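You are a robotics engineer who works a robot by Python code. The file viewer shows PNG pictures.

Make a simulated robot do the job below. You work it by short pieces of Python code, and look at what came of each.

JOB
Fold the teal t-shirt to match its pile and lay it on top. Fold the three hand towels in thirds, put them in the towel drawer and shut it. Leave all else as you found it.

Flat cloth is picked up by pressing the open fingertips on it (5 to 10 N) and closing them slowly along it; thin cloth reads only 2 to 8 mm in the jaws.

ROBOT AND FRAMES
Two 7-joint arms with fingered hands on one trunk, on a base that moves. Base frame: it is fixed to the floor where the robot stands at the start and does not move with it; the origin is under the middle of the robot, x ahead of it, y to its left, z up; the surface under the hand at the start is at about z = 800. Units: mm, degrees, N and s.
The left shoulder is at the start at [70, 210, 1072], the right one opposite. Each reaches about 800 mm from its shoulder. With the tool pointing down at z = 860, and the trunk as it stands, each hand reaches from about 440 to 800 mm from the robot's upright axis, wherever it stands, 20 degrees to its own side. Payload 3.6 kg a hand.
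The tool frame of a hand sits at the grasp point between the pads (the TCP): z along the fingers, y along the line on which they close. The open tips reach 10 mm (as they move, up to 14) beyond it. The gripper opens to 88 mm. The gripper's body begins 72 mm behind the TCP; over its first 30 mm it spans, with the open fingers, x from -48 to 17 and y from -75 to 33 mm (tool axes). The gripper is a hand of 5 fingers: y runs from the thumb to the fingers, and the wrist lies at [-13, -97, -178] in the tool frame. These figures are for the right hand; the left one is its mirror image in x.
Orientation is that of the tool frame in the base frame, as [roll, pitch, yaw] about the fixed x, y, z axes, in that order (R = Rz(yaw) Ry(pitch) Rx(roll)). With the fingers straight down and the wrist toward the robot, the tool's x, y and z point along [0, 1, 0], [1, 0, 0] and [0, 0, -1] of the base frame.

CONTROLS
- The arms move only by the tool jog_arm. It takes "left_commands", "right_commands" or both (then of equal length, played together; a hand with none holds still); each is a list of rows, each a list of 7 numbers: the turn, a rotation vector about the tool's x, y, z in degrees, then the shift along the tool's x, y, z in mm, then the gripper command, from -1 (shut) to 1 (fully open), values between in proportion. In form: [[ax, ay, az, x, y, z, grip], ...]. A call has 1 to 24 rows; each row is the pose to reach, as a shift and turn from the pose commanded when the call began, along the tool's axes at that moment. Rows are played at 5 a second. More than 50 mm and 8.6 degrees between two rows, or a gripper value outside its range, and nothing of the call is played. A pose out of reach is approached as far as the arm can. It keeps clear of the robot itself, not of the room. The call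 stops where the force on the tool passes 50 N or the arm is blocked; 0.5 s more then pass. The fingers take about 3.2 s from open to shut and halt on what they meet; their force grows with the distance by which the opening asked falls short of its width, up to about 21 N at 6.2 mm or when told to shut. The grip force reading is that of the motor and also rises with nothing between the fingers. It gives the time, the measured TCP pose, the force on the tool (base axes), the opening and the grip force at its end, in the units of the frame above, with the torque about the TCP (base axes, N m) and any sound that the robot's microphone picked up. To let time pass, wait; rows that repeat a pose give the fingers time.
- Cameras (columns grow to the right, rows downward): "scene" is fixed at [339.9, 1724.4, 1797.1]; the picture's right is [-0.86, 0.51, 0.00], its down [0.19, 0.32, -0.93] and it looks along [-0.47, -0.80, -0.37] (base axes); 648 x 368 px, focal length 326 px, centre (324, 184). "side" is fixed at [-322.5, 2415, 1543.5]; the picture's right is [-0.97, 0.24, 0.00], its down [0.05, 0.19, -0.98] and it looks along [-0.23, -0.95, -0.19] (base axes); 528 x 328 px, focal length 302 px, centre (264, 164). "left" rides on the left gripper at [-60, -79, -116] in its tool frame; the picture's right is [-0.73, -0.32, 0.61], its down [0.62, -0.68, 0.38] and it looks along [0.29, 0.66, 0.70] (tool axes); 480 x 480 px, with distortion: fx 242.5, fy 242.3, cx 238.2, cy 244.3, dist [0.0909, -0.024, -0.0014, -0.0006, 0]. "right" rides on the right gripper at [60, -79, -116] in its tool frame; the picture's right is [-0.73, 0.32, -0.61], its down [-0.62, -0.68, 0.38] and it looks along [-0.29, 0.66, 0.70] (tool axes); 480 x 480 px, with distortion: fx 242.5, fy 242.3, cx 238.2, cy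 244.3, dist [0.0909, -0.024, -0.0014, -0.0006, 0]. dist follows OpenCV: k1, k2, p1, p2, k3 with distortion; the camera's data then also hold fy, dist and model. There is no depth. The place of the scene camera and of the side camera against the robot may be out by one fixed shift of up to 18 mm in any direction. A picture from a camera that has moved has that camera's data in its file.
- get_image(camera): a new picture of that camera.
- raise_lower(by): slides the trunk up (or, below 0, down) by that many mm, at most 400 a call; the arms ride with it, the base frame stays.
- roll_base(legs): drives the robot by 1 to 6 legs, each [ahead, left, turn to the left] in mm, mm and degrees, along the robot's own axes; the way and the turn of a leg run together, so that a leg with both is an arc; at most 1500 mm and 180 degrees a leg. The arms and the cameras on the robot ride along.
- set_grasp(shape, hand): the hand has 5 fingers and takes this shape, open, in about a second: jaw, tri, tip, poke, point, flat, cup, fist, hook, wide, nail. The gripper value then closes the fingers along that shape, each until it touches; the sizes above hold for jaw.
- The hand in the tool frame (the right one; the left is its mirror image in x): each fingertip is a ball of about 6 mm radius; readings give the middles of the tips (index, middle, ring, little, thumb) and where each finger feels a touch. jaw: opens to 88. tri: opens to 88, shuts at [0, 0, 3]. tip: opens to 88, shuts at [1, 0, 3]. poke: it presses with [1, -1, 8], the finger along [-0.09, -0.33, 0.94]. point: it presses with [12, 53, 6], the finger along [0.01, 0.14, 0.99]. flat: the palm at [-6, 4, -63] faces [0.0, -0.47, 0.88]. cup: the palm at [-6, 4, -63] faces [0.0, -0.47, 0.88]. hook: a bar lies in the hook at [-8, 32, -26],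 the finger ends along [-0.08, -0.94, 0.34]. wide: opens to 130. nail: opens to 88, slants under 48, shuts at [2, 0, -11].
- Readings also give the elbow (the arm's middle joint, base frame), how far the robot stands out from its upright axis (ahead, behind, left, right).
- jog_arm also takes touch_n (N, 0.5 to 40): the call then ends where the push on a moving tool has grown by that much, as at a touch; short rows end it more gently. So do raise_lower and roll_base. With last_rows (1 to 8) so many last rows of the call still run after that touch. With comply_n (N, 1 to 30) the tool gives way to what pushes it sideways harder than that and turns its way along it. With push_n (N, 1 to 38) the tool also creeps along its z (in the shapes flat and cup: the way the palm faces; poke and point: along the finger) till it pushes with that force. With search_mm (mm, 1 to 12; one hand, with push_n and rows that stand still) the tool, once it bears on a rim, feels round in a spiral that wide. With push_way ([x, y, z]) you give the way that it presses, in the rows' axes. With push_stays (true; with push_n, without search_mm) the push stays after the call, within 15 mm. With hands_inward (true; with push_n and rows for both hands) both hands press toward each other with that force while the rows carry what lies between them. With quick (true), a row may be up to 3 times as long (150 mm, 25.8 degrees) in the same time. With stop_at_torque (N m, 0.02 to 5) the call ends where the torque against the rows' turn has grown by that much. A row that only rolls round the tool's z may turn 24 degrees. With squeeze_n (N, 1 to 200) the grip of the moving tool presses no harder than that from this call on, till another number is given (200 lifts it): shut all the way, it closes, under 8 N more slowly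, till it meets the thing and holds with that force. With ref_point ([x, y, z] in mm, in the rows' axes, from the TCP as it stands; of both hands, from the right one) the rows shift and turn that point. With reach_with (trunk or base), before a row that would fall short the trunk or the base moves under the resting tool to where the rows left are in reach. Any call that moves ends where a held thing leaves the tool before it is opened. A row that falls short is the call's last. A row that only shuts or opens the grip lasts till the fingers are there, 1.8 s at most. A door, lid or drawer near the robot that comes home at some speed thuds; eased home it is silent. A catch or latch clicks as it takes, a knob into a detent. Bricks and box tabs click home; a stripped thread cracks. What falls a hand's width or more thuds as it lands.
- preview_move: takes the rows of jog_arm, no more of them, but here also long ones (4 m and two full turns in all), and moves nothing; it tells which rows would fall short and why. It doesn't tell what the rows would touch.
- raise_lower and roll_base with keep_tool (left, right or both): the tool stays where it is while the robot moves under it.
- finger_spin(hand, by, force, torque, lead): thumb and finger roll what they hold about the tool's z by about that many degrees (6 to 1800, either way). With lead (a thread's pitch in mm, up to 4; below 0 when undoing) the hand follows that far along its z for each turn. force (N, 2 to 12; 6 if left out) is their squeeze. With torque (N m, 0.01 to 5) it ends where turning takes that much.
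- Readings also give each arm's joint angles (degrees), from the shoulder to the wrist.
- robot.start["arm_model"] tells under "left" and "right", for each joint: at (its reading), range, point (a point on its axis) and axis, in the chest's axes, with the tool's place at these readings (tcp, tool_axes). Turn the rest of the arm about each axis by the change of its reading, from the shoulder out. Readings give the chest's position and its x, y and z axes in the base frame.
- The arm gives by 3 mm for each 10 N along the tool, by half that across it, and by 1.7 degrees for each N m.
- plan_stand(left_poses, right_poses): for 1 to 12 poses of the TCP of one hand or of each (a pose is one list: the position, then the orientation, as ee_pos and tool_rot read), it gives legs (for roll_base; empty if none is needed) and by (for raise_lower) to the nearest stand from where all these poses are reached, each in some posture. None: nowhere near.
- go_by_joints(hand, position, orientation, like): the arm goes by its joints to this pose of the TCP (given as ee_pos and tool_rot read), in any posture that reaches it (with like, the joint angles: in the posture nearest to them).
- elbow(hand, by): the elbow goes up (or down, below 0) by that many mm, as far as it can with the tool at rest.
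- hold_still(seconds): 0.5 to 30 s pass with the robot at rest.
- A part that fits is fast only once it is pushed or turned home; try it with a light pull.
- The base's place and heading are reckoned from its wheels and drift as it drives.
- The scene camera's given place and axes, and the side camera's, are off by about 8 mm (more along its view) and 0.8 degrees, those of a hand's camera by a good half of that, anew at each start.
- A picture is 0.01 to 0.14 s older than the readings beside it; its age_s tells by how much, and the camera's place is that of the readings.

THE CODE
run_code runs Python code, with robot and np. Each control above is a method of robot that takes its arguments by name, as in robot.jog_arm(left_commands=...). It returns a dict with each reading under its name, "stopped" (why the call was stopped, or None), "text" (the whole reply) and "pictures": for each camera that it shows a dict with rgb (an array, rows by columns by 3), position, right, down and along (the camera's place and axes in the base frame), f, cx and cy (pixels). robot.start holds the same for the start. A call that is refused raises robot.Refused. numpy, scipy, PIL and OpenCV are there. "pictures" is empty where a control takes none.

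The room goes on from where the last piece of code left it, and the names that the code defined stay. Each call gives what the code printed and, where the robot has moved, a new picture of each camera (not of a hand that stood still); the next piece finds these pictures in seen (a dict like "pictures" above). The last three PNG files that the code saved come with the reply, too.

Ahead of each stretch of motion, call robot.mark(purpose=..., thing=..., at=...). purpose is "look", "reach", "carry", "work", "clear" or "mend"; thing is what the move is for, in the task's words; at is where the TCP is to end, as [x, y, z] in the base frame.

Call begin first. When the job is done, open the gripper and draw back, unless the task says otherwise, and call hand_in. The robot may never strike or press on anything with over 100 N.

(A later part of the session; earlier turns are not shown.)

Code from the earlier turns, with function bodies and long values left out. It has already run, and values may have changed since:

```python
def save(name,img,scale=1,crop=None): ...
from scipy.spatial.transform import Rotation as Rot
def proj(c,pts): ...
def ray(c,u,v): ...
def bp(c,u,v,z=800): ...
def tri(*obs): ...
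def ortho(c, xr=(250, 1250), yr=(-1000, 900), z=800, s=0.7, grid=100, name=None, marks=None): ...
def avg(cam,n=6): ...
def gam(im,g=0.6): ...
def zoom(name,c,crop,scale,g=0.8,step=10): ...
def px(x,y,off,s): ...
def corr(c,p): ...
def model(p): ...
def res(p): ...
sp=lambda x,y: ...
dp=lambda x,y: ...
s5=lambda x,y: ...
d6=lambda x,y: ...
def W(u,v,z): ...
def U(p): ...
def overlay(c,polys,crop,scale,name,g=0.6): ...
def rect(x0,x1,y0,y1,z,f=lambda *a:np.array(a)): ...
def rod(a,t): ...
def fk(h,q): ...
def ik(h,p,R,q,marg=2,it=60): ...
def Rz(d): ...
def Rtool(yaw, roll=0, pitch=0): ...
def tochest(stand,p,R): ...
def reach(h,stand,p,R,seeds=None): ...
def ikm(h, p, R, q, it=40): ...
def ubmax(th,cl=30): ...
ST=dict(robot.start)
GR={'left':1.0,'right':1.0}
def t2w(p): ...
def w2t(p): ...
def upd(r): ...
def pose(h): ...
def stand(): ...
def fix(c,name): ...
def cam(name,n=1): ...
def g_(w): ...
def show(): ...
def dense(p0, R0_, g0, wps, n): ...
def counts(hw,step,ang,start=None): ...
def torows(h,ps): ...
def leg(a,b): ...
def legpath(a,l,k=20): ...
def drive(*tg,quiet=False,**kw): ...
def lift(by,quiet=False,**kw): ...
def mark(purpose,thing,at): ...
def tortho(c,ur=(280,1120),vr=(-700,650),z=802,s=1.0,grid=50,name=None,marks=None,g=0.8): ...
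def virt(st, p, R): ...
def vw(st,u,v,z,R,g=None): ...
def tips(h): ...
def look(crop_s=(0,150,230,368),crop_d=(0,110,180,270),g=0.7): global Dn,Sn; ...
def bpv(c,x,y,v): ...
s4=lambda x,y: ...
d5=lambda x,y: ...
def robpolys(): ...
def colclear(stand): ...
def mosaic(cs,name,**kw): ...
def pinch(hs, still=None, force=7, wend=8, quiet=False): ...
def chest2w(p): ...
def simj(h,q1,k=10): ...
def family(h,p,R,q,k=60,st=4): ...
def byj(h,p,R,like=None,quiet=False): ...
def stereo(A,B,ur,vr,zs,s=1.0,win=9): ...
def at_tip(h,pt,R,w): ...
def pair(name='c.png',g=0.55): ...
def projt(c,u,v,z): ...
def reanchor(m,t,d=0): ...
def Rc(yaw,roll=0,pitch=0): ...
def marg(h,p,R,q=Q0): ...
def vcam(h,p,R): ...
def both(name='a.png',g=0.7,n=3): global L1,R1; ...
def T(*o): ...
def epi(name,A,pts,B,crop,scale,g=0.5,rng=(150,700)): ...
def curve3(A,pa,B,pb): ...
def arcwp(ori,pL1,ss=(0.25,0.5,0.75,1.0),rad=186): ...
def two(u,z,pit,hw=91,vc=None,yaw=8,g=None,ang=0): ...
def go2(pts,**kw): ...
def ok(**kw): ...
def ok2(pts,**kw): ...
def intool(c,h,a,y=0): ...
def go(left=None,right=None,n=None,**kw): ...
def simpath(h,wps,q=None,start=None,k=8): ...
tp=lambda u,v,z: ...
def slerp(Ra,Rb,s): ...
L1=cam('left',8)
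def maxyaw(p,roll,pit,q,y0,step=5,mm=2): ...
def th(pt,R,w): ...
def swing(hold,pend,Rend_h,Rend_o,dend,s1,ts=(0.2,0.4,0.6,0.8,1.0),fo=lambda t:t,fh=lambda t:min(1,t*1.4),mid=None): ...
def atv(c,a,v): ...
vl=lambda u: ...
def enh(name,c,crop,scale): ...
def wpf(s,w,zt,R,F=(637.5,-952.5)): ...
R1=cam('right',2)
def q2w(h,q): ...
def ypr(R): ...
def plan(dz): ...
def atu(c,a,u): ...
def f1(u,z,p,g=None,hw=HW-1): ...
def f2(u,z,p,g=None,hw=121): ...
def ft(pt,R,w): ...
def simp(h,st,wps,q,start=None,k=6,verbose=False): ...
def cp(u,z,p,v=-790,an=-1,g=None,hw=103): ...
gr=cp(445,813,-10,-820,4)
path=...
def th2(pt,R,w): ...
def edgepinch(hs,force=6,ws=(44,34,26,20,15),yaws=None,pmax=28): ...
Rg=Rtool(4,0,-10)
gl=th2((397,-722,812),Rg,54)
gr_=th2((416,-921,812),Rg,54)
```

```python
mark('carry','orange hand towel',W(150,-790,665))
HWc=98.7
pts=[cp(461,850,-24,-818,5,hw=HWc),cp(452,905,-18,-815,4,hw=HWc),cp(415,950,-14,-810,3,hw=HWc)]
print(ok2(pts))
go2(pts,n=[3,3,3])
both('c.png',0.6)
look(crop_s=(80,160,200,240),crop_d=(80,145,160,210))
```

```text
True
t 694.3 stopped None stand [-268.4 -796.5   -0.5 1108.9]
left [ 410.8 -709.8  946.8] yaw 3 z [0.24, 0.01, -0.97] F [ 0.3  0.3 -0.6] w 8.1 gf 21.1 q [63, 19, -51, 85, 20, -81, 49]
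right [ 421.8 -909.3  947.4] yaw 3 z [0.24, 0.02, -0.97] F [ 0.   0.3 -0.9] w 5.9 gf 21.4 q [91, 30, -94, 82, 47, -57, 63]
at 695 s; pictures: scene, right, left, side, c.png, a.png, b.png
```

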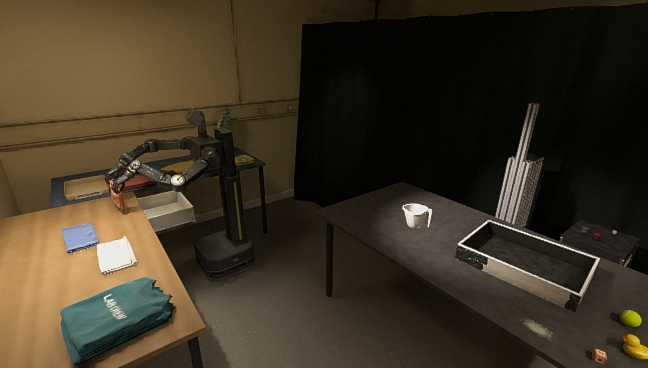

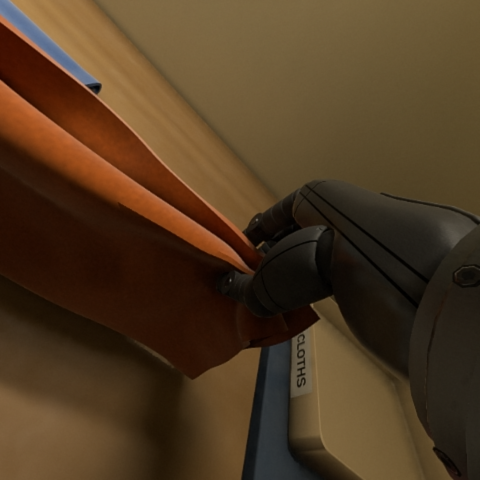

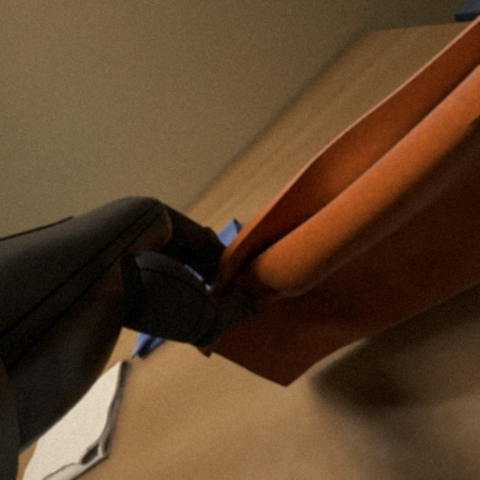

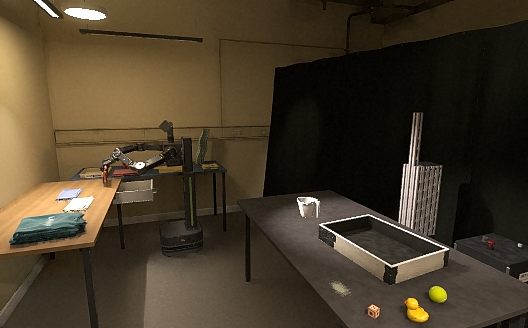

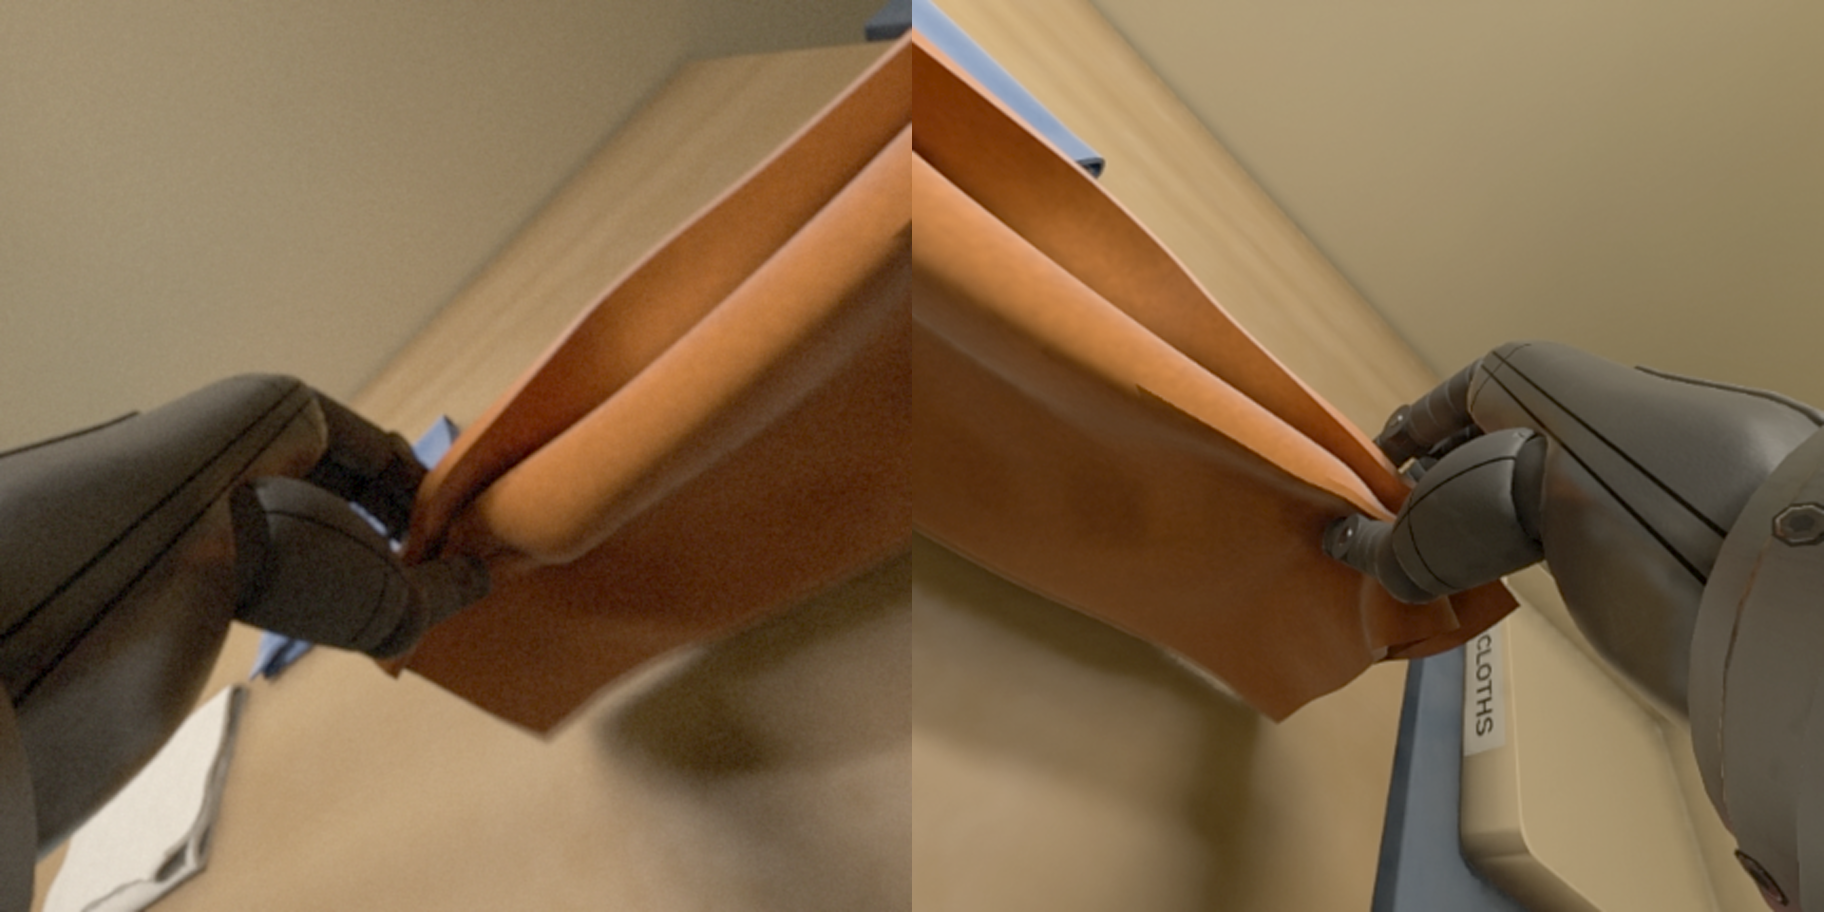

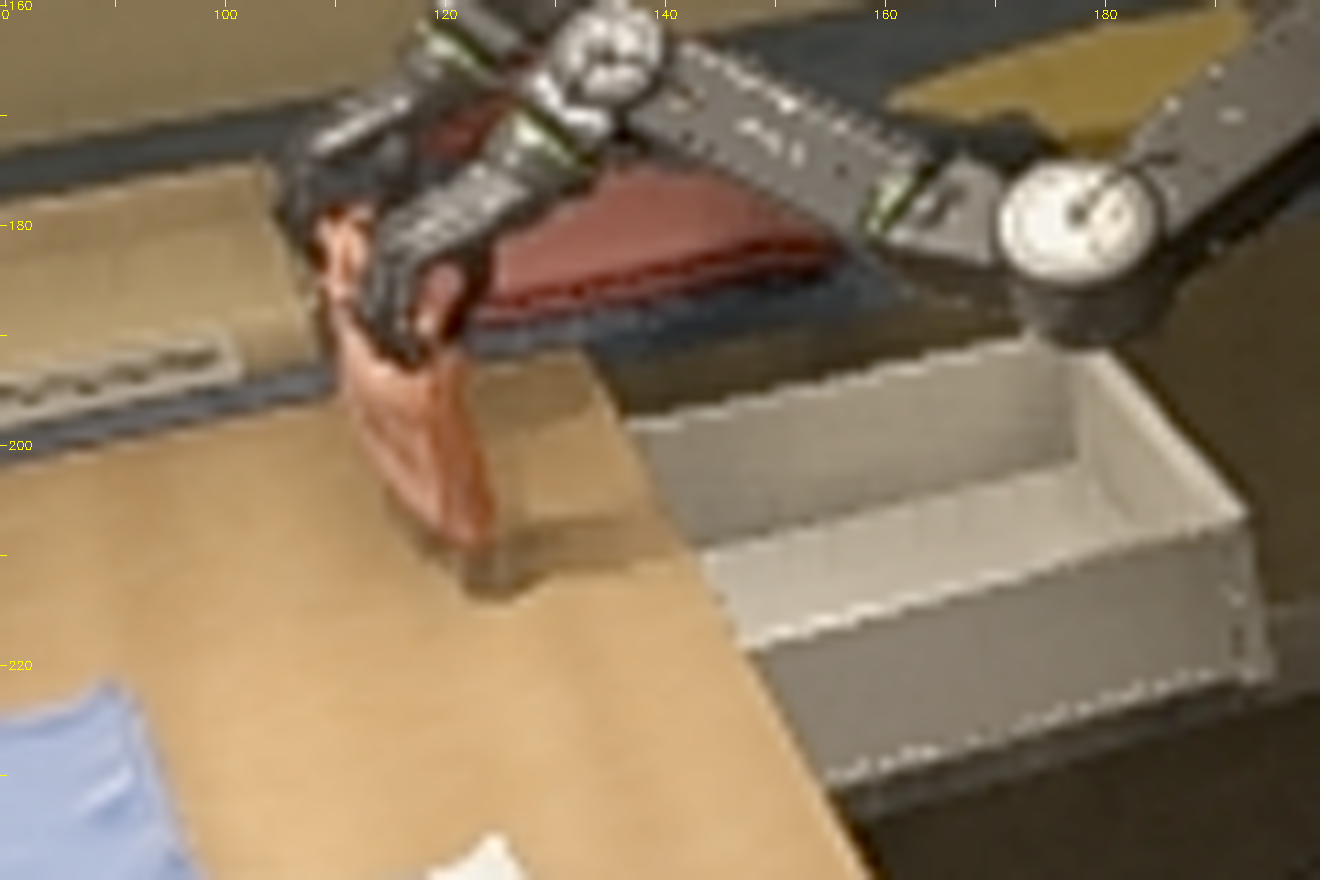

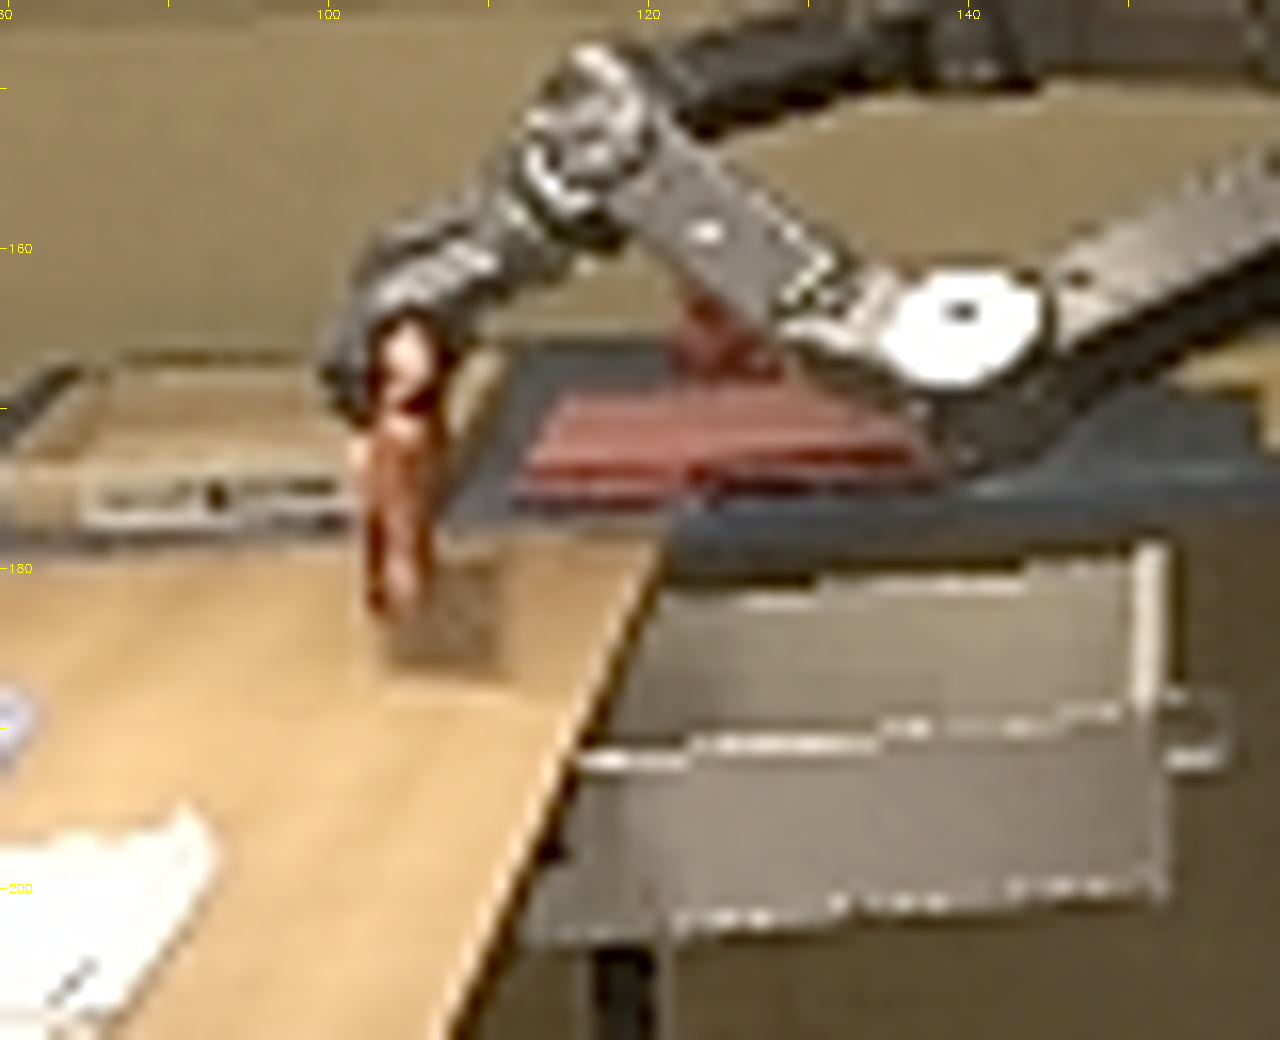

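```python
pts=[cp(330,952,-16,-800,1,hw=HWc),cp(258,940,-20,-793,-1,hw=HWc),cp(248,880,-22,-790,-1.3,hw=HWc),cp(256,780,-24,-790,-1.3,hw=HWc)]
rest=[cp(235,748,-20,-790,-1.3,hw=HWc),cp(200,715,-12,-790,-1.3,hw=HWc),cp(172,682,-5,-790,-1.3,hw=HWc),cp(160,662,-2,-790,-1.3,hw=HWc),cp(105,670,10,-790,-1.3,hw=HWc),cp(120,800,5,-790,-1.3,hw=HWc)]
print(ok2(pts+rest))
go2(pts,n=[3,3,2,5])
print(U(t2w(ST['left_elbow'])),U(t2w(ST['right_elbow'])))
both('c.png',0.6)
look(crop_s=(110,160,230,240),crop_d=(95,145,175,210))
```

```text
True
t 698.7 stopped None stand [-268.4 -796.5   -0.5 1108.7]
left [ 257.4 -692.   780.3] yaw -1 z [0.4, -0.01, -0.92] F [1.  0.2 0. ] w 7.8 gf 20.8 q [72, 40, -110, 116, -2, -74, 106]
right [ 254.2 -888.5  779.3] yaw -1 z [0.41, -0.01, -0.91] F [-0.2 -0.2 -0.8] w 5.9 gf 21.1 q [84, 30, -124, 115, 4, -79, 119]
[  43.9 -412.9 1023. ] [   73.5 -1142.2  1063. ]
at 699 s; pictures: scene, right, left, side, c.png, a.png, b.png
```

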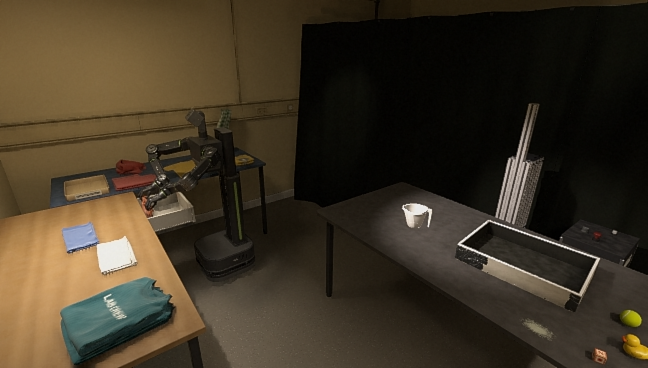

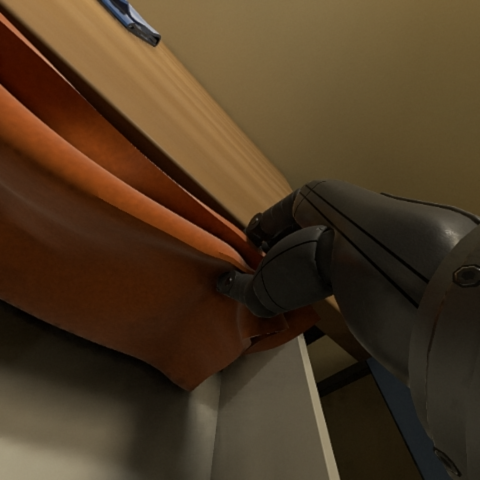

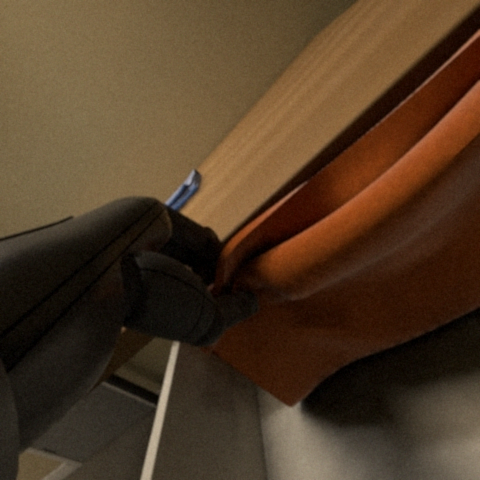

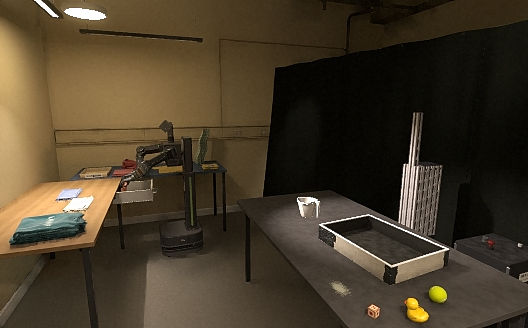

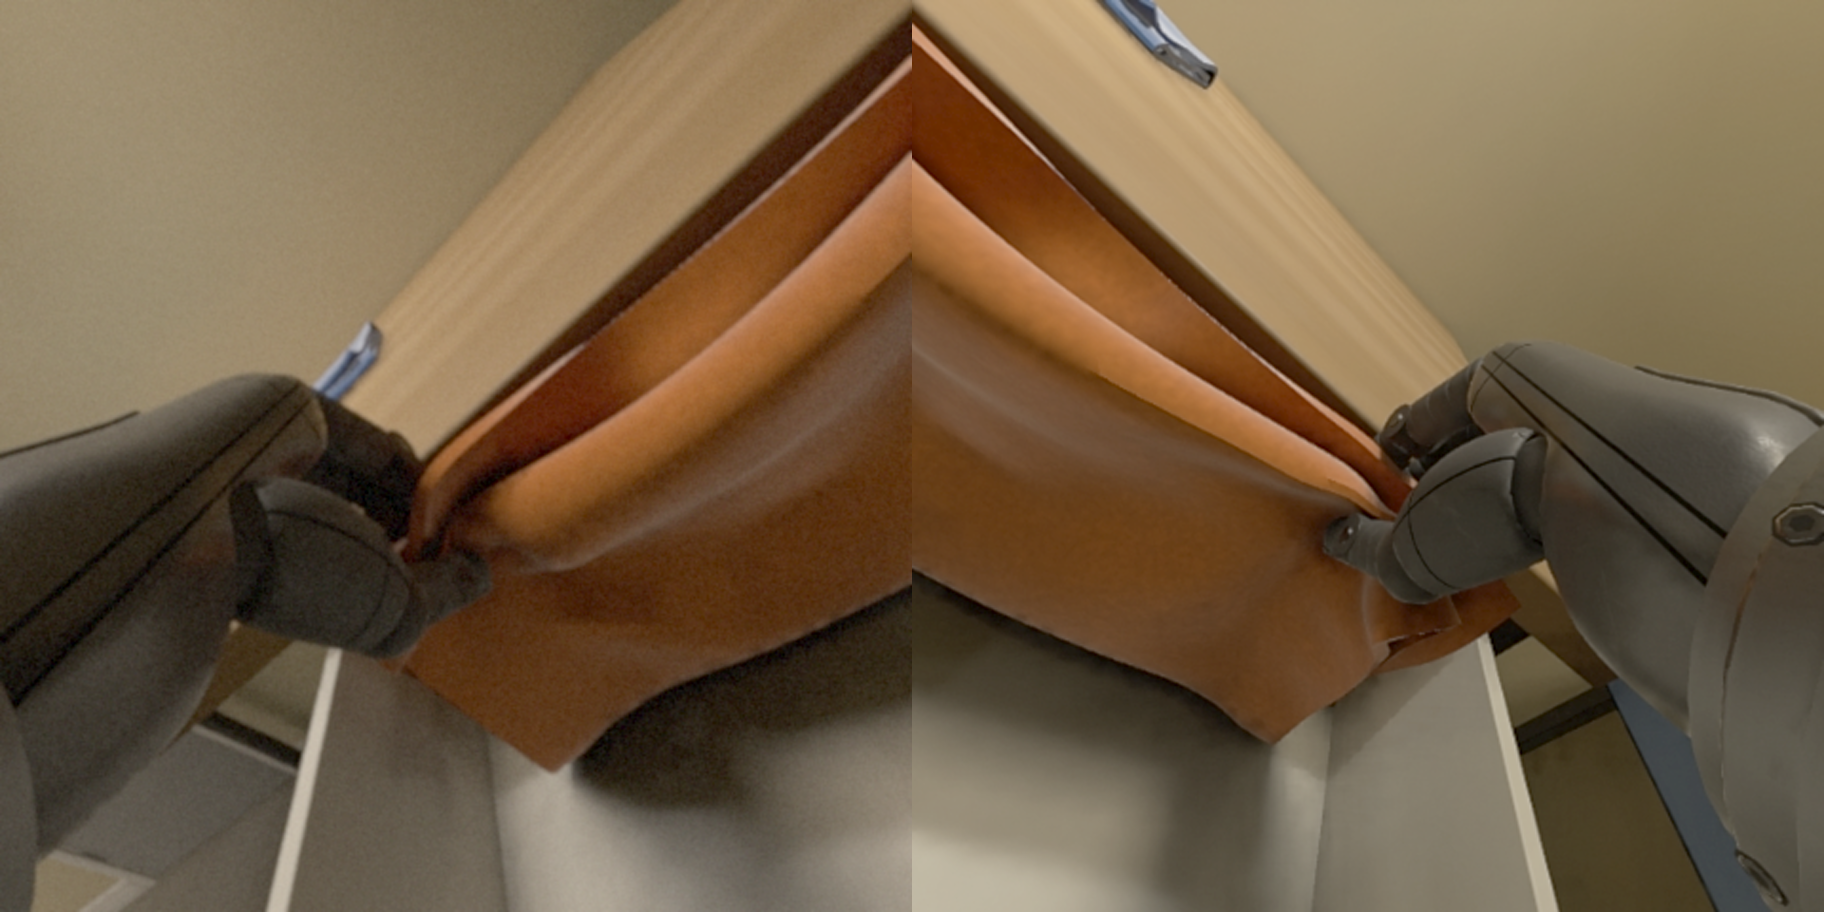

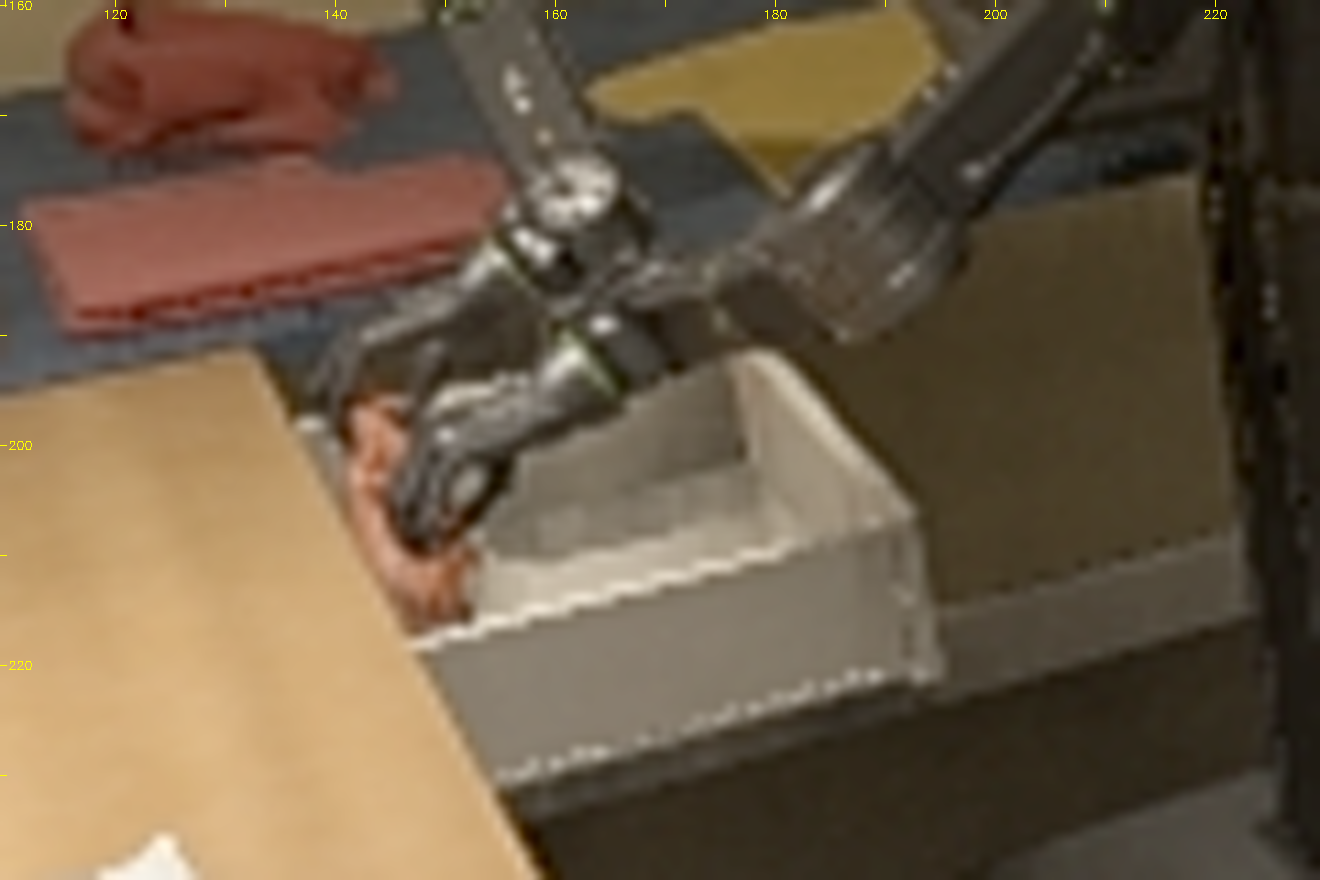

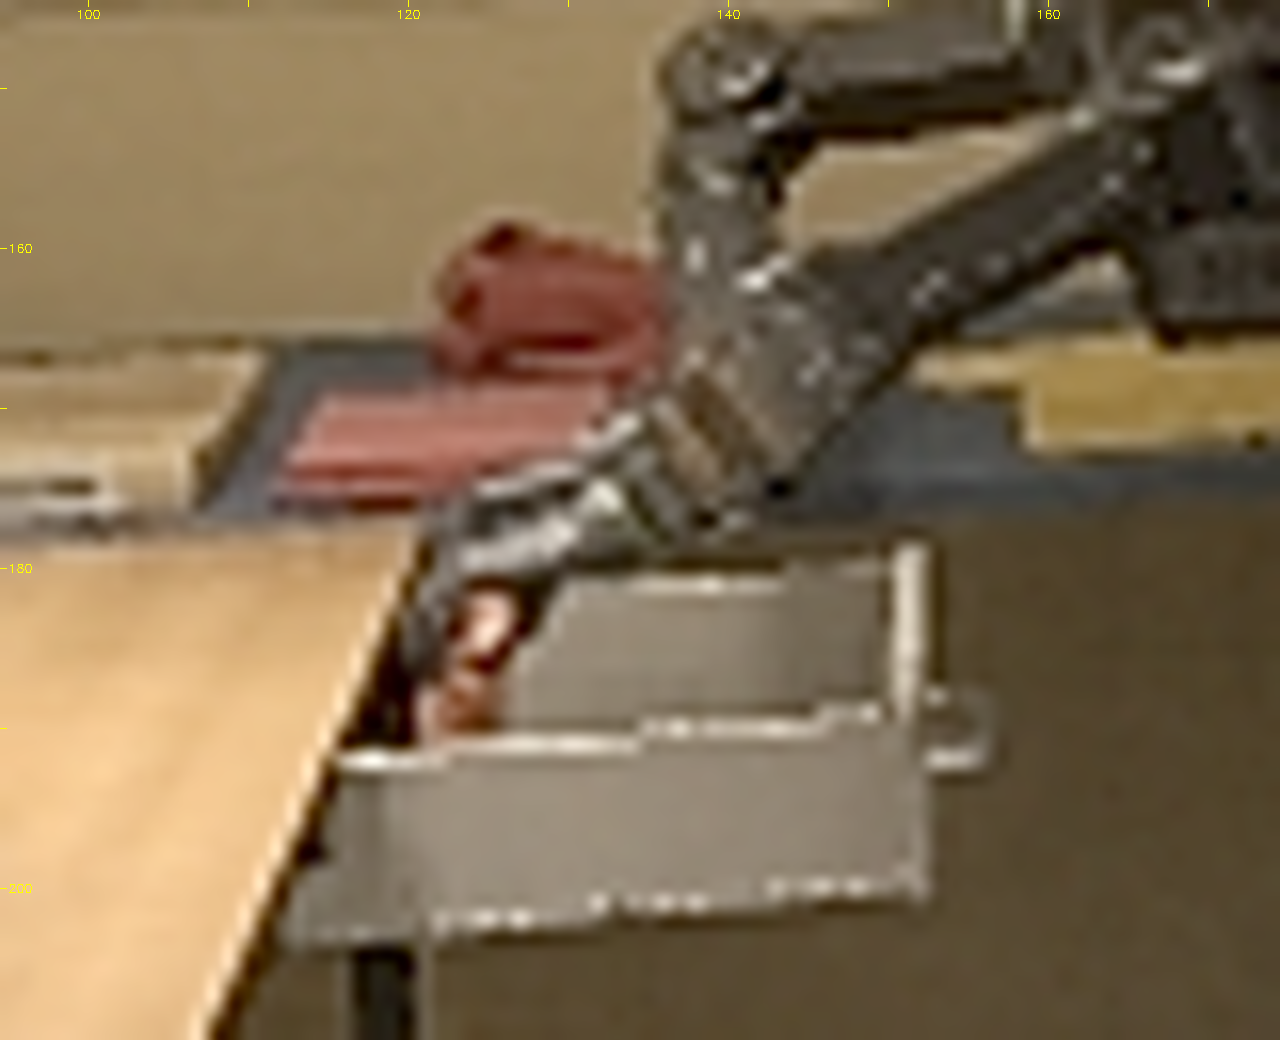

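```python
print('L corner',[atv(L1,(291,406),v).tolist() for v in(-638,-645)],'R corner',[atv(R1,(189,391),v).tolist() for v in(-936,-943)])
print('bottom mid',[atu(L1,(479,306),u).tolist() for u in(255,275,290)],[atu(R1,(0,299),u).tolist() for u in(255,275,290)])
for z in(640,645,650,655):print(z,'floor lines',[U(bp(L1,*p,z)).round().tolist()[:2] for p in[(259,400),(268,479)]],[U(bp(R1,*p,z)).round().tolist()[:2] for p in[(219,385),(212,479)]])
for z in(752,758,764):print(z,'top inner',[U(bp(L1,*p,z)).round().tolist()[:2] for p in[(180,342),(151,479)]],[U(bp(R1,*p,z)).round().tolist()[:2] for p in[(297,336),(330,479)]])
```

```text
L corner [[262.0, -638.0, 660.0], [255.0, -645.0, 672.0]] R corner [[251.0, -936.0, 680.0], [258.0, -943.0, 669.0]]
bottom mid [[255.0, -791.0, 666.0], [275.0, -798.0, 633.0], [290.0, -803.0, 608.0]] [[255.0, -795.0, 670.0], [275.0, -789.0, 640.0], [290.0, -785.0, 617.0]]
640 floor lines [[297.0, -590.0], [237.0, -588.0]] [[300.0, -998.0], [225.0, -1000.0]]
645 floor lines [[293.0, -594.0], [234.0, -592.0]] [[296.0, -994.0], [223.0, -996.0]]
650 floor lines [[289.0, -598.0], [232.0, -596.0]] [[292.0, -990.0], [221.0, -992.0]]
655 floor lines [[286.0, -602.0], [230.0, -599.0]] [[288.0, -986.0], [219.0, -988.0]]
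752 top inner [[304.0, -594.0], [213.0, -590.0]] [[297.0, -997.0], [199.0, -995.0]]
758 top inner [[294.0, -603.0], [208.0, -599.0]] [[287.0, -987.0], [195.0, -985.0]]
764 top inner [[285.0, -612.0], [204.0, -609.0]] [[277.0, -977.0], [191.0, -975.0]]
at 699 s; pictures: none, as the robot has not moved
```

```python
vd=-793
def dp(u,z,p,g=None,hw=None): return cp(u,z,p,vd-(256-u)*(-0.02),-1.3,g,hw or HWc)
pts=[dp(252,762,-23),dp(224,750,-18),dp(192,722,-11),dp(166,692,-5),dp(155,670,-3)]
go2(pts,n=[2,2,2,2,3])
print(U(t2w(ST['left_elbow'])),U(t2w(ST['right_elbow'])))
both('c.png',0.55)
look(crop_s=(110,160,230,240),crop_d=(95,145,175,210))
```

```text
t 701.5 stopped None stand [-268.4 -796.5   -0.5 1108.5]
left [ 158.3 -692.1  674.3] yaw -2 z [0.07, -0.0, -1.0] F [ 1.   0.3 13.3] w 6.2 gf 21.3 q [63, 38, -114, 115, 7, -71, 106]
right [ 154.2 -889.9  676.5] yaw -1 z [0.07, 0.0, -1.0] F [ 3.  -0.1 17.1] w 6.3 gf 20.6 q [74, 29, -127, 114, 12, -73, 120]
[  30.3 -418.6  982. ] [   63.8 -1138.2  1017. ]
at 702 s; pictures: scene, right, left, side, c.png, a.png, b.png
```

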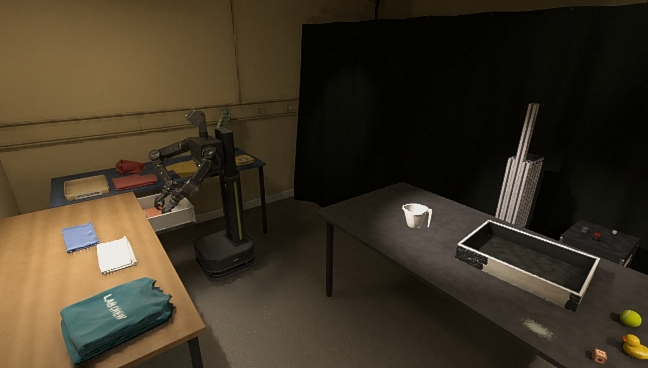

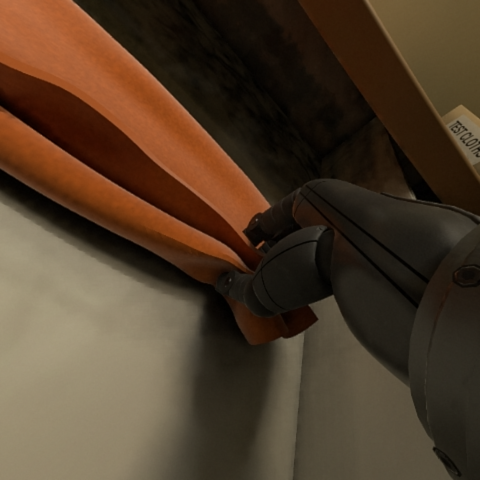

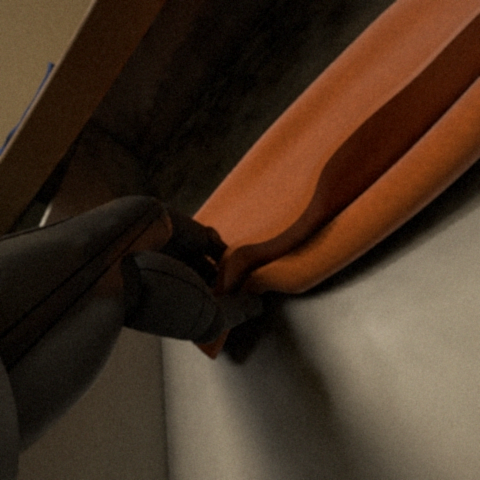

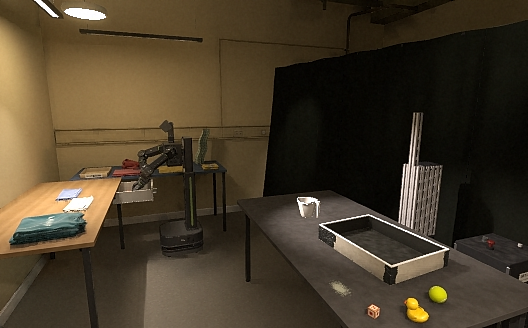

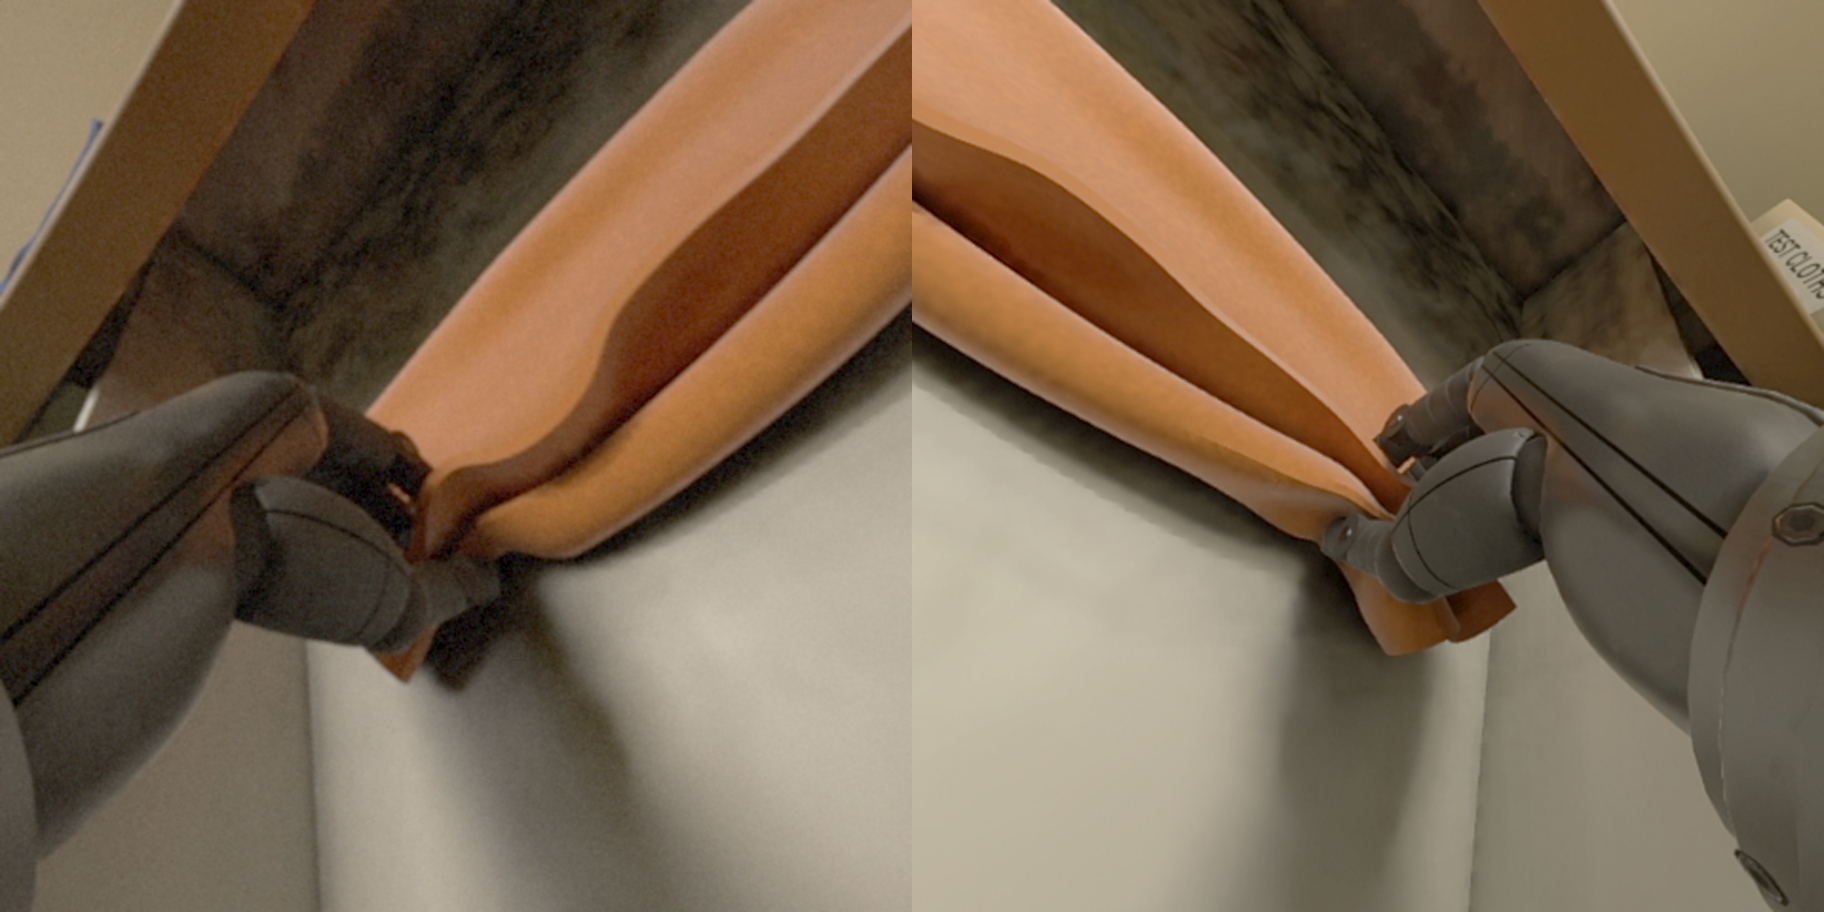

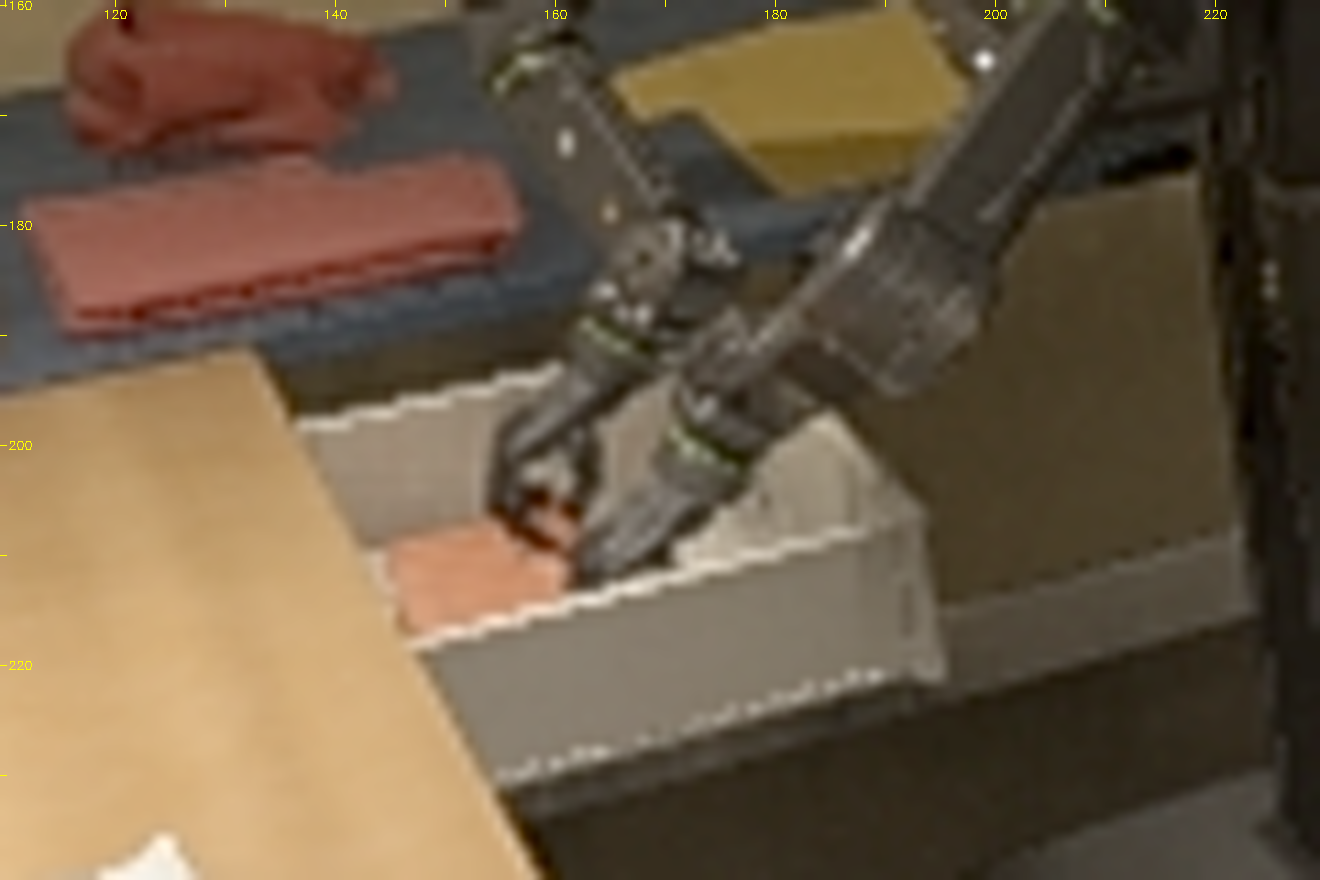

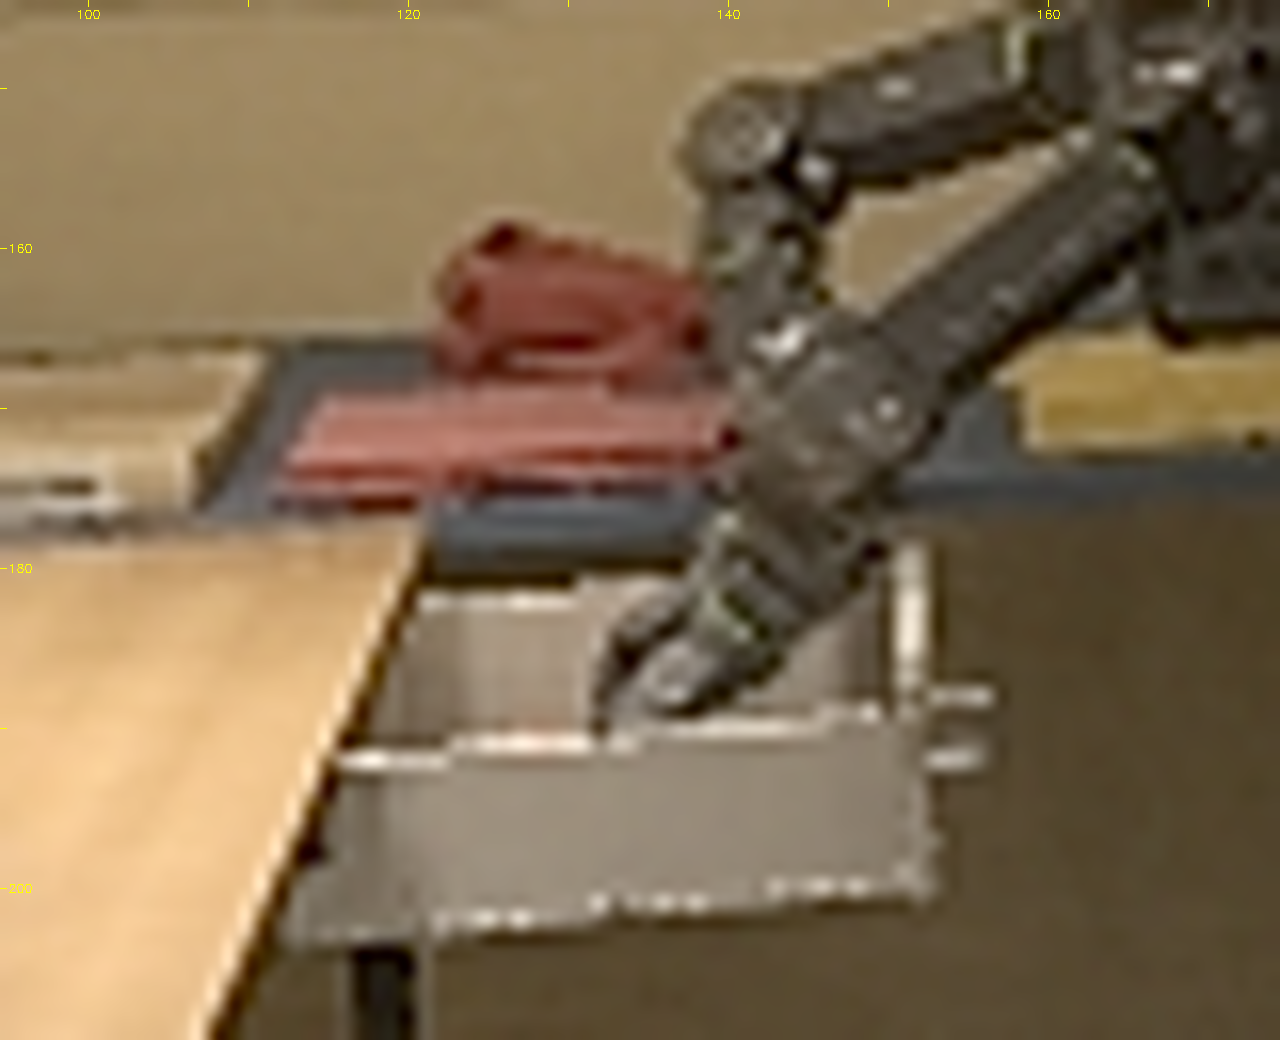

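```python
print(ST['left_moment'],ST['right_moment'])
rel=[dp(153,686,-3),dp(146,688,0,g_(32)),dp(130,689,4,g_(40)),dp(106,689,8,g_(40)),dp(94,694,10,g_(40)),dp(104,760,6,g_(46)),dp(135,810,0,g_(50))]
print(ok2(rel))
mark('clear','orange hand towel',W(135,-790,810))
go2(rel,n=[1,5,2,2,1,2,2])
both('c.png',0.55)
look(crop_s=(110,160,230,240),crop_d=(95,145,175,210))
```

```text
[0.07, -0.03, 0.01] [0.01, -0.17, 0.03]
True
t 706.1 stopped None stand [-268.4 -796.5   -0.5 1108.6]
left [ 138.1 -691.8  804.5] yaw -1 z [-0.01, 0.0, -1.0] F [-0.1  0.4 -0.5] w 50.3 gf 0.0 q [92, 40, -122, 135, 32, -77, 110]
right [ 133.2 -889.8  803.7] yaw -1 z [-0.02, 0.0, -1.0] F [-0.2 -0.4  0.2] w 50.0 gf 0.0 q [97, 33, -126, 134, 35, -77, 118]
at 706 s; pictures: scene, right, left, side, c.png, a.png, b.png
```

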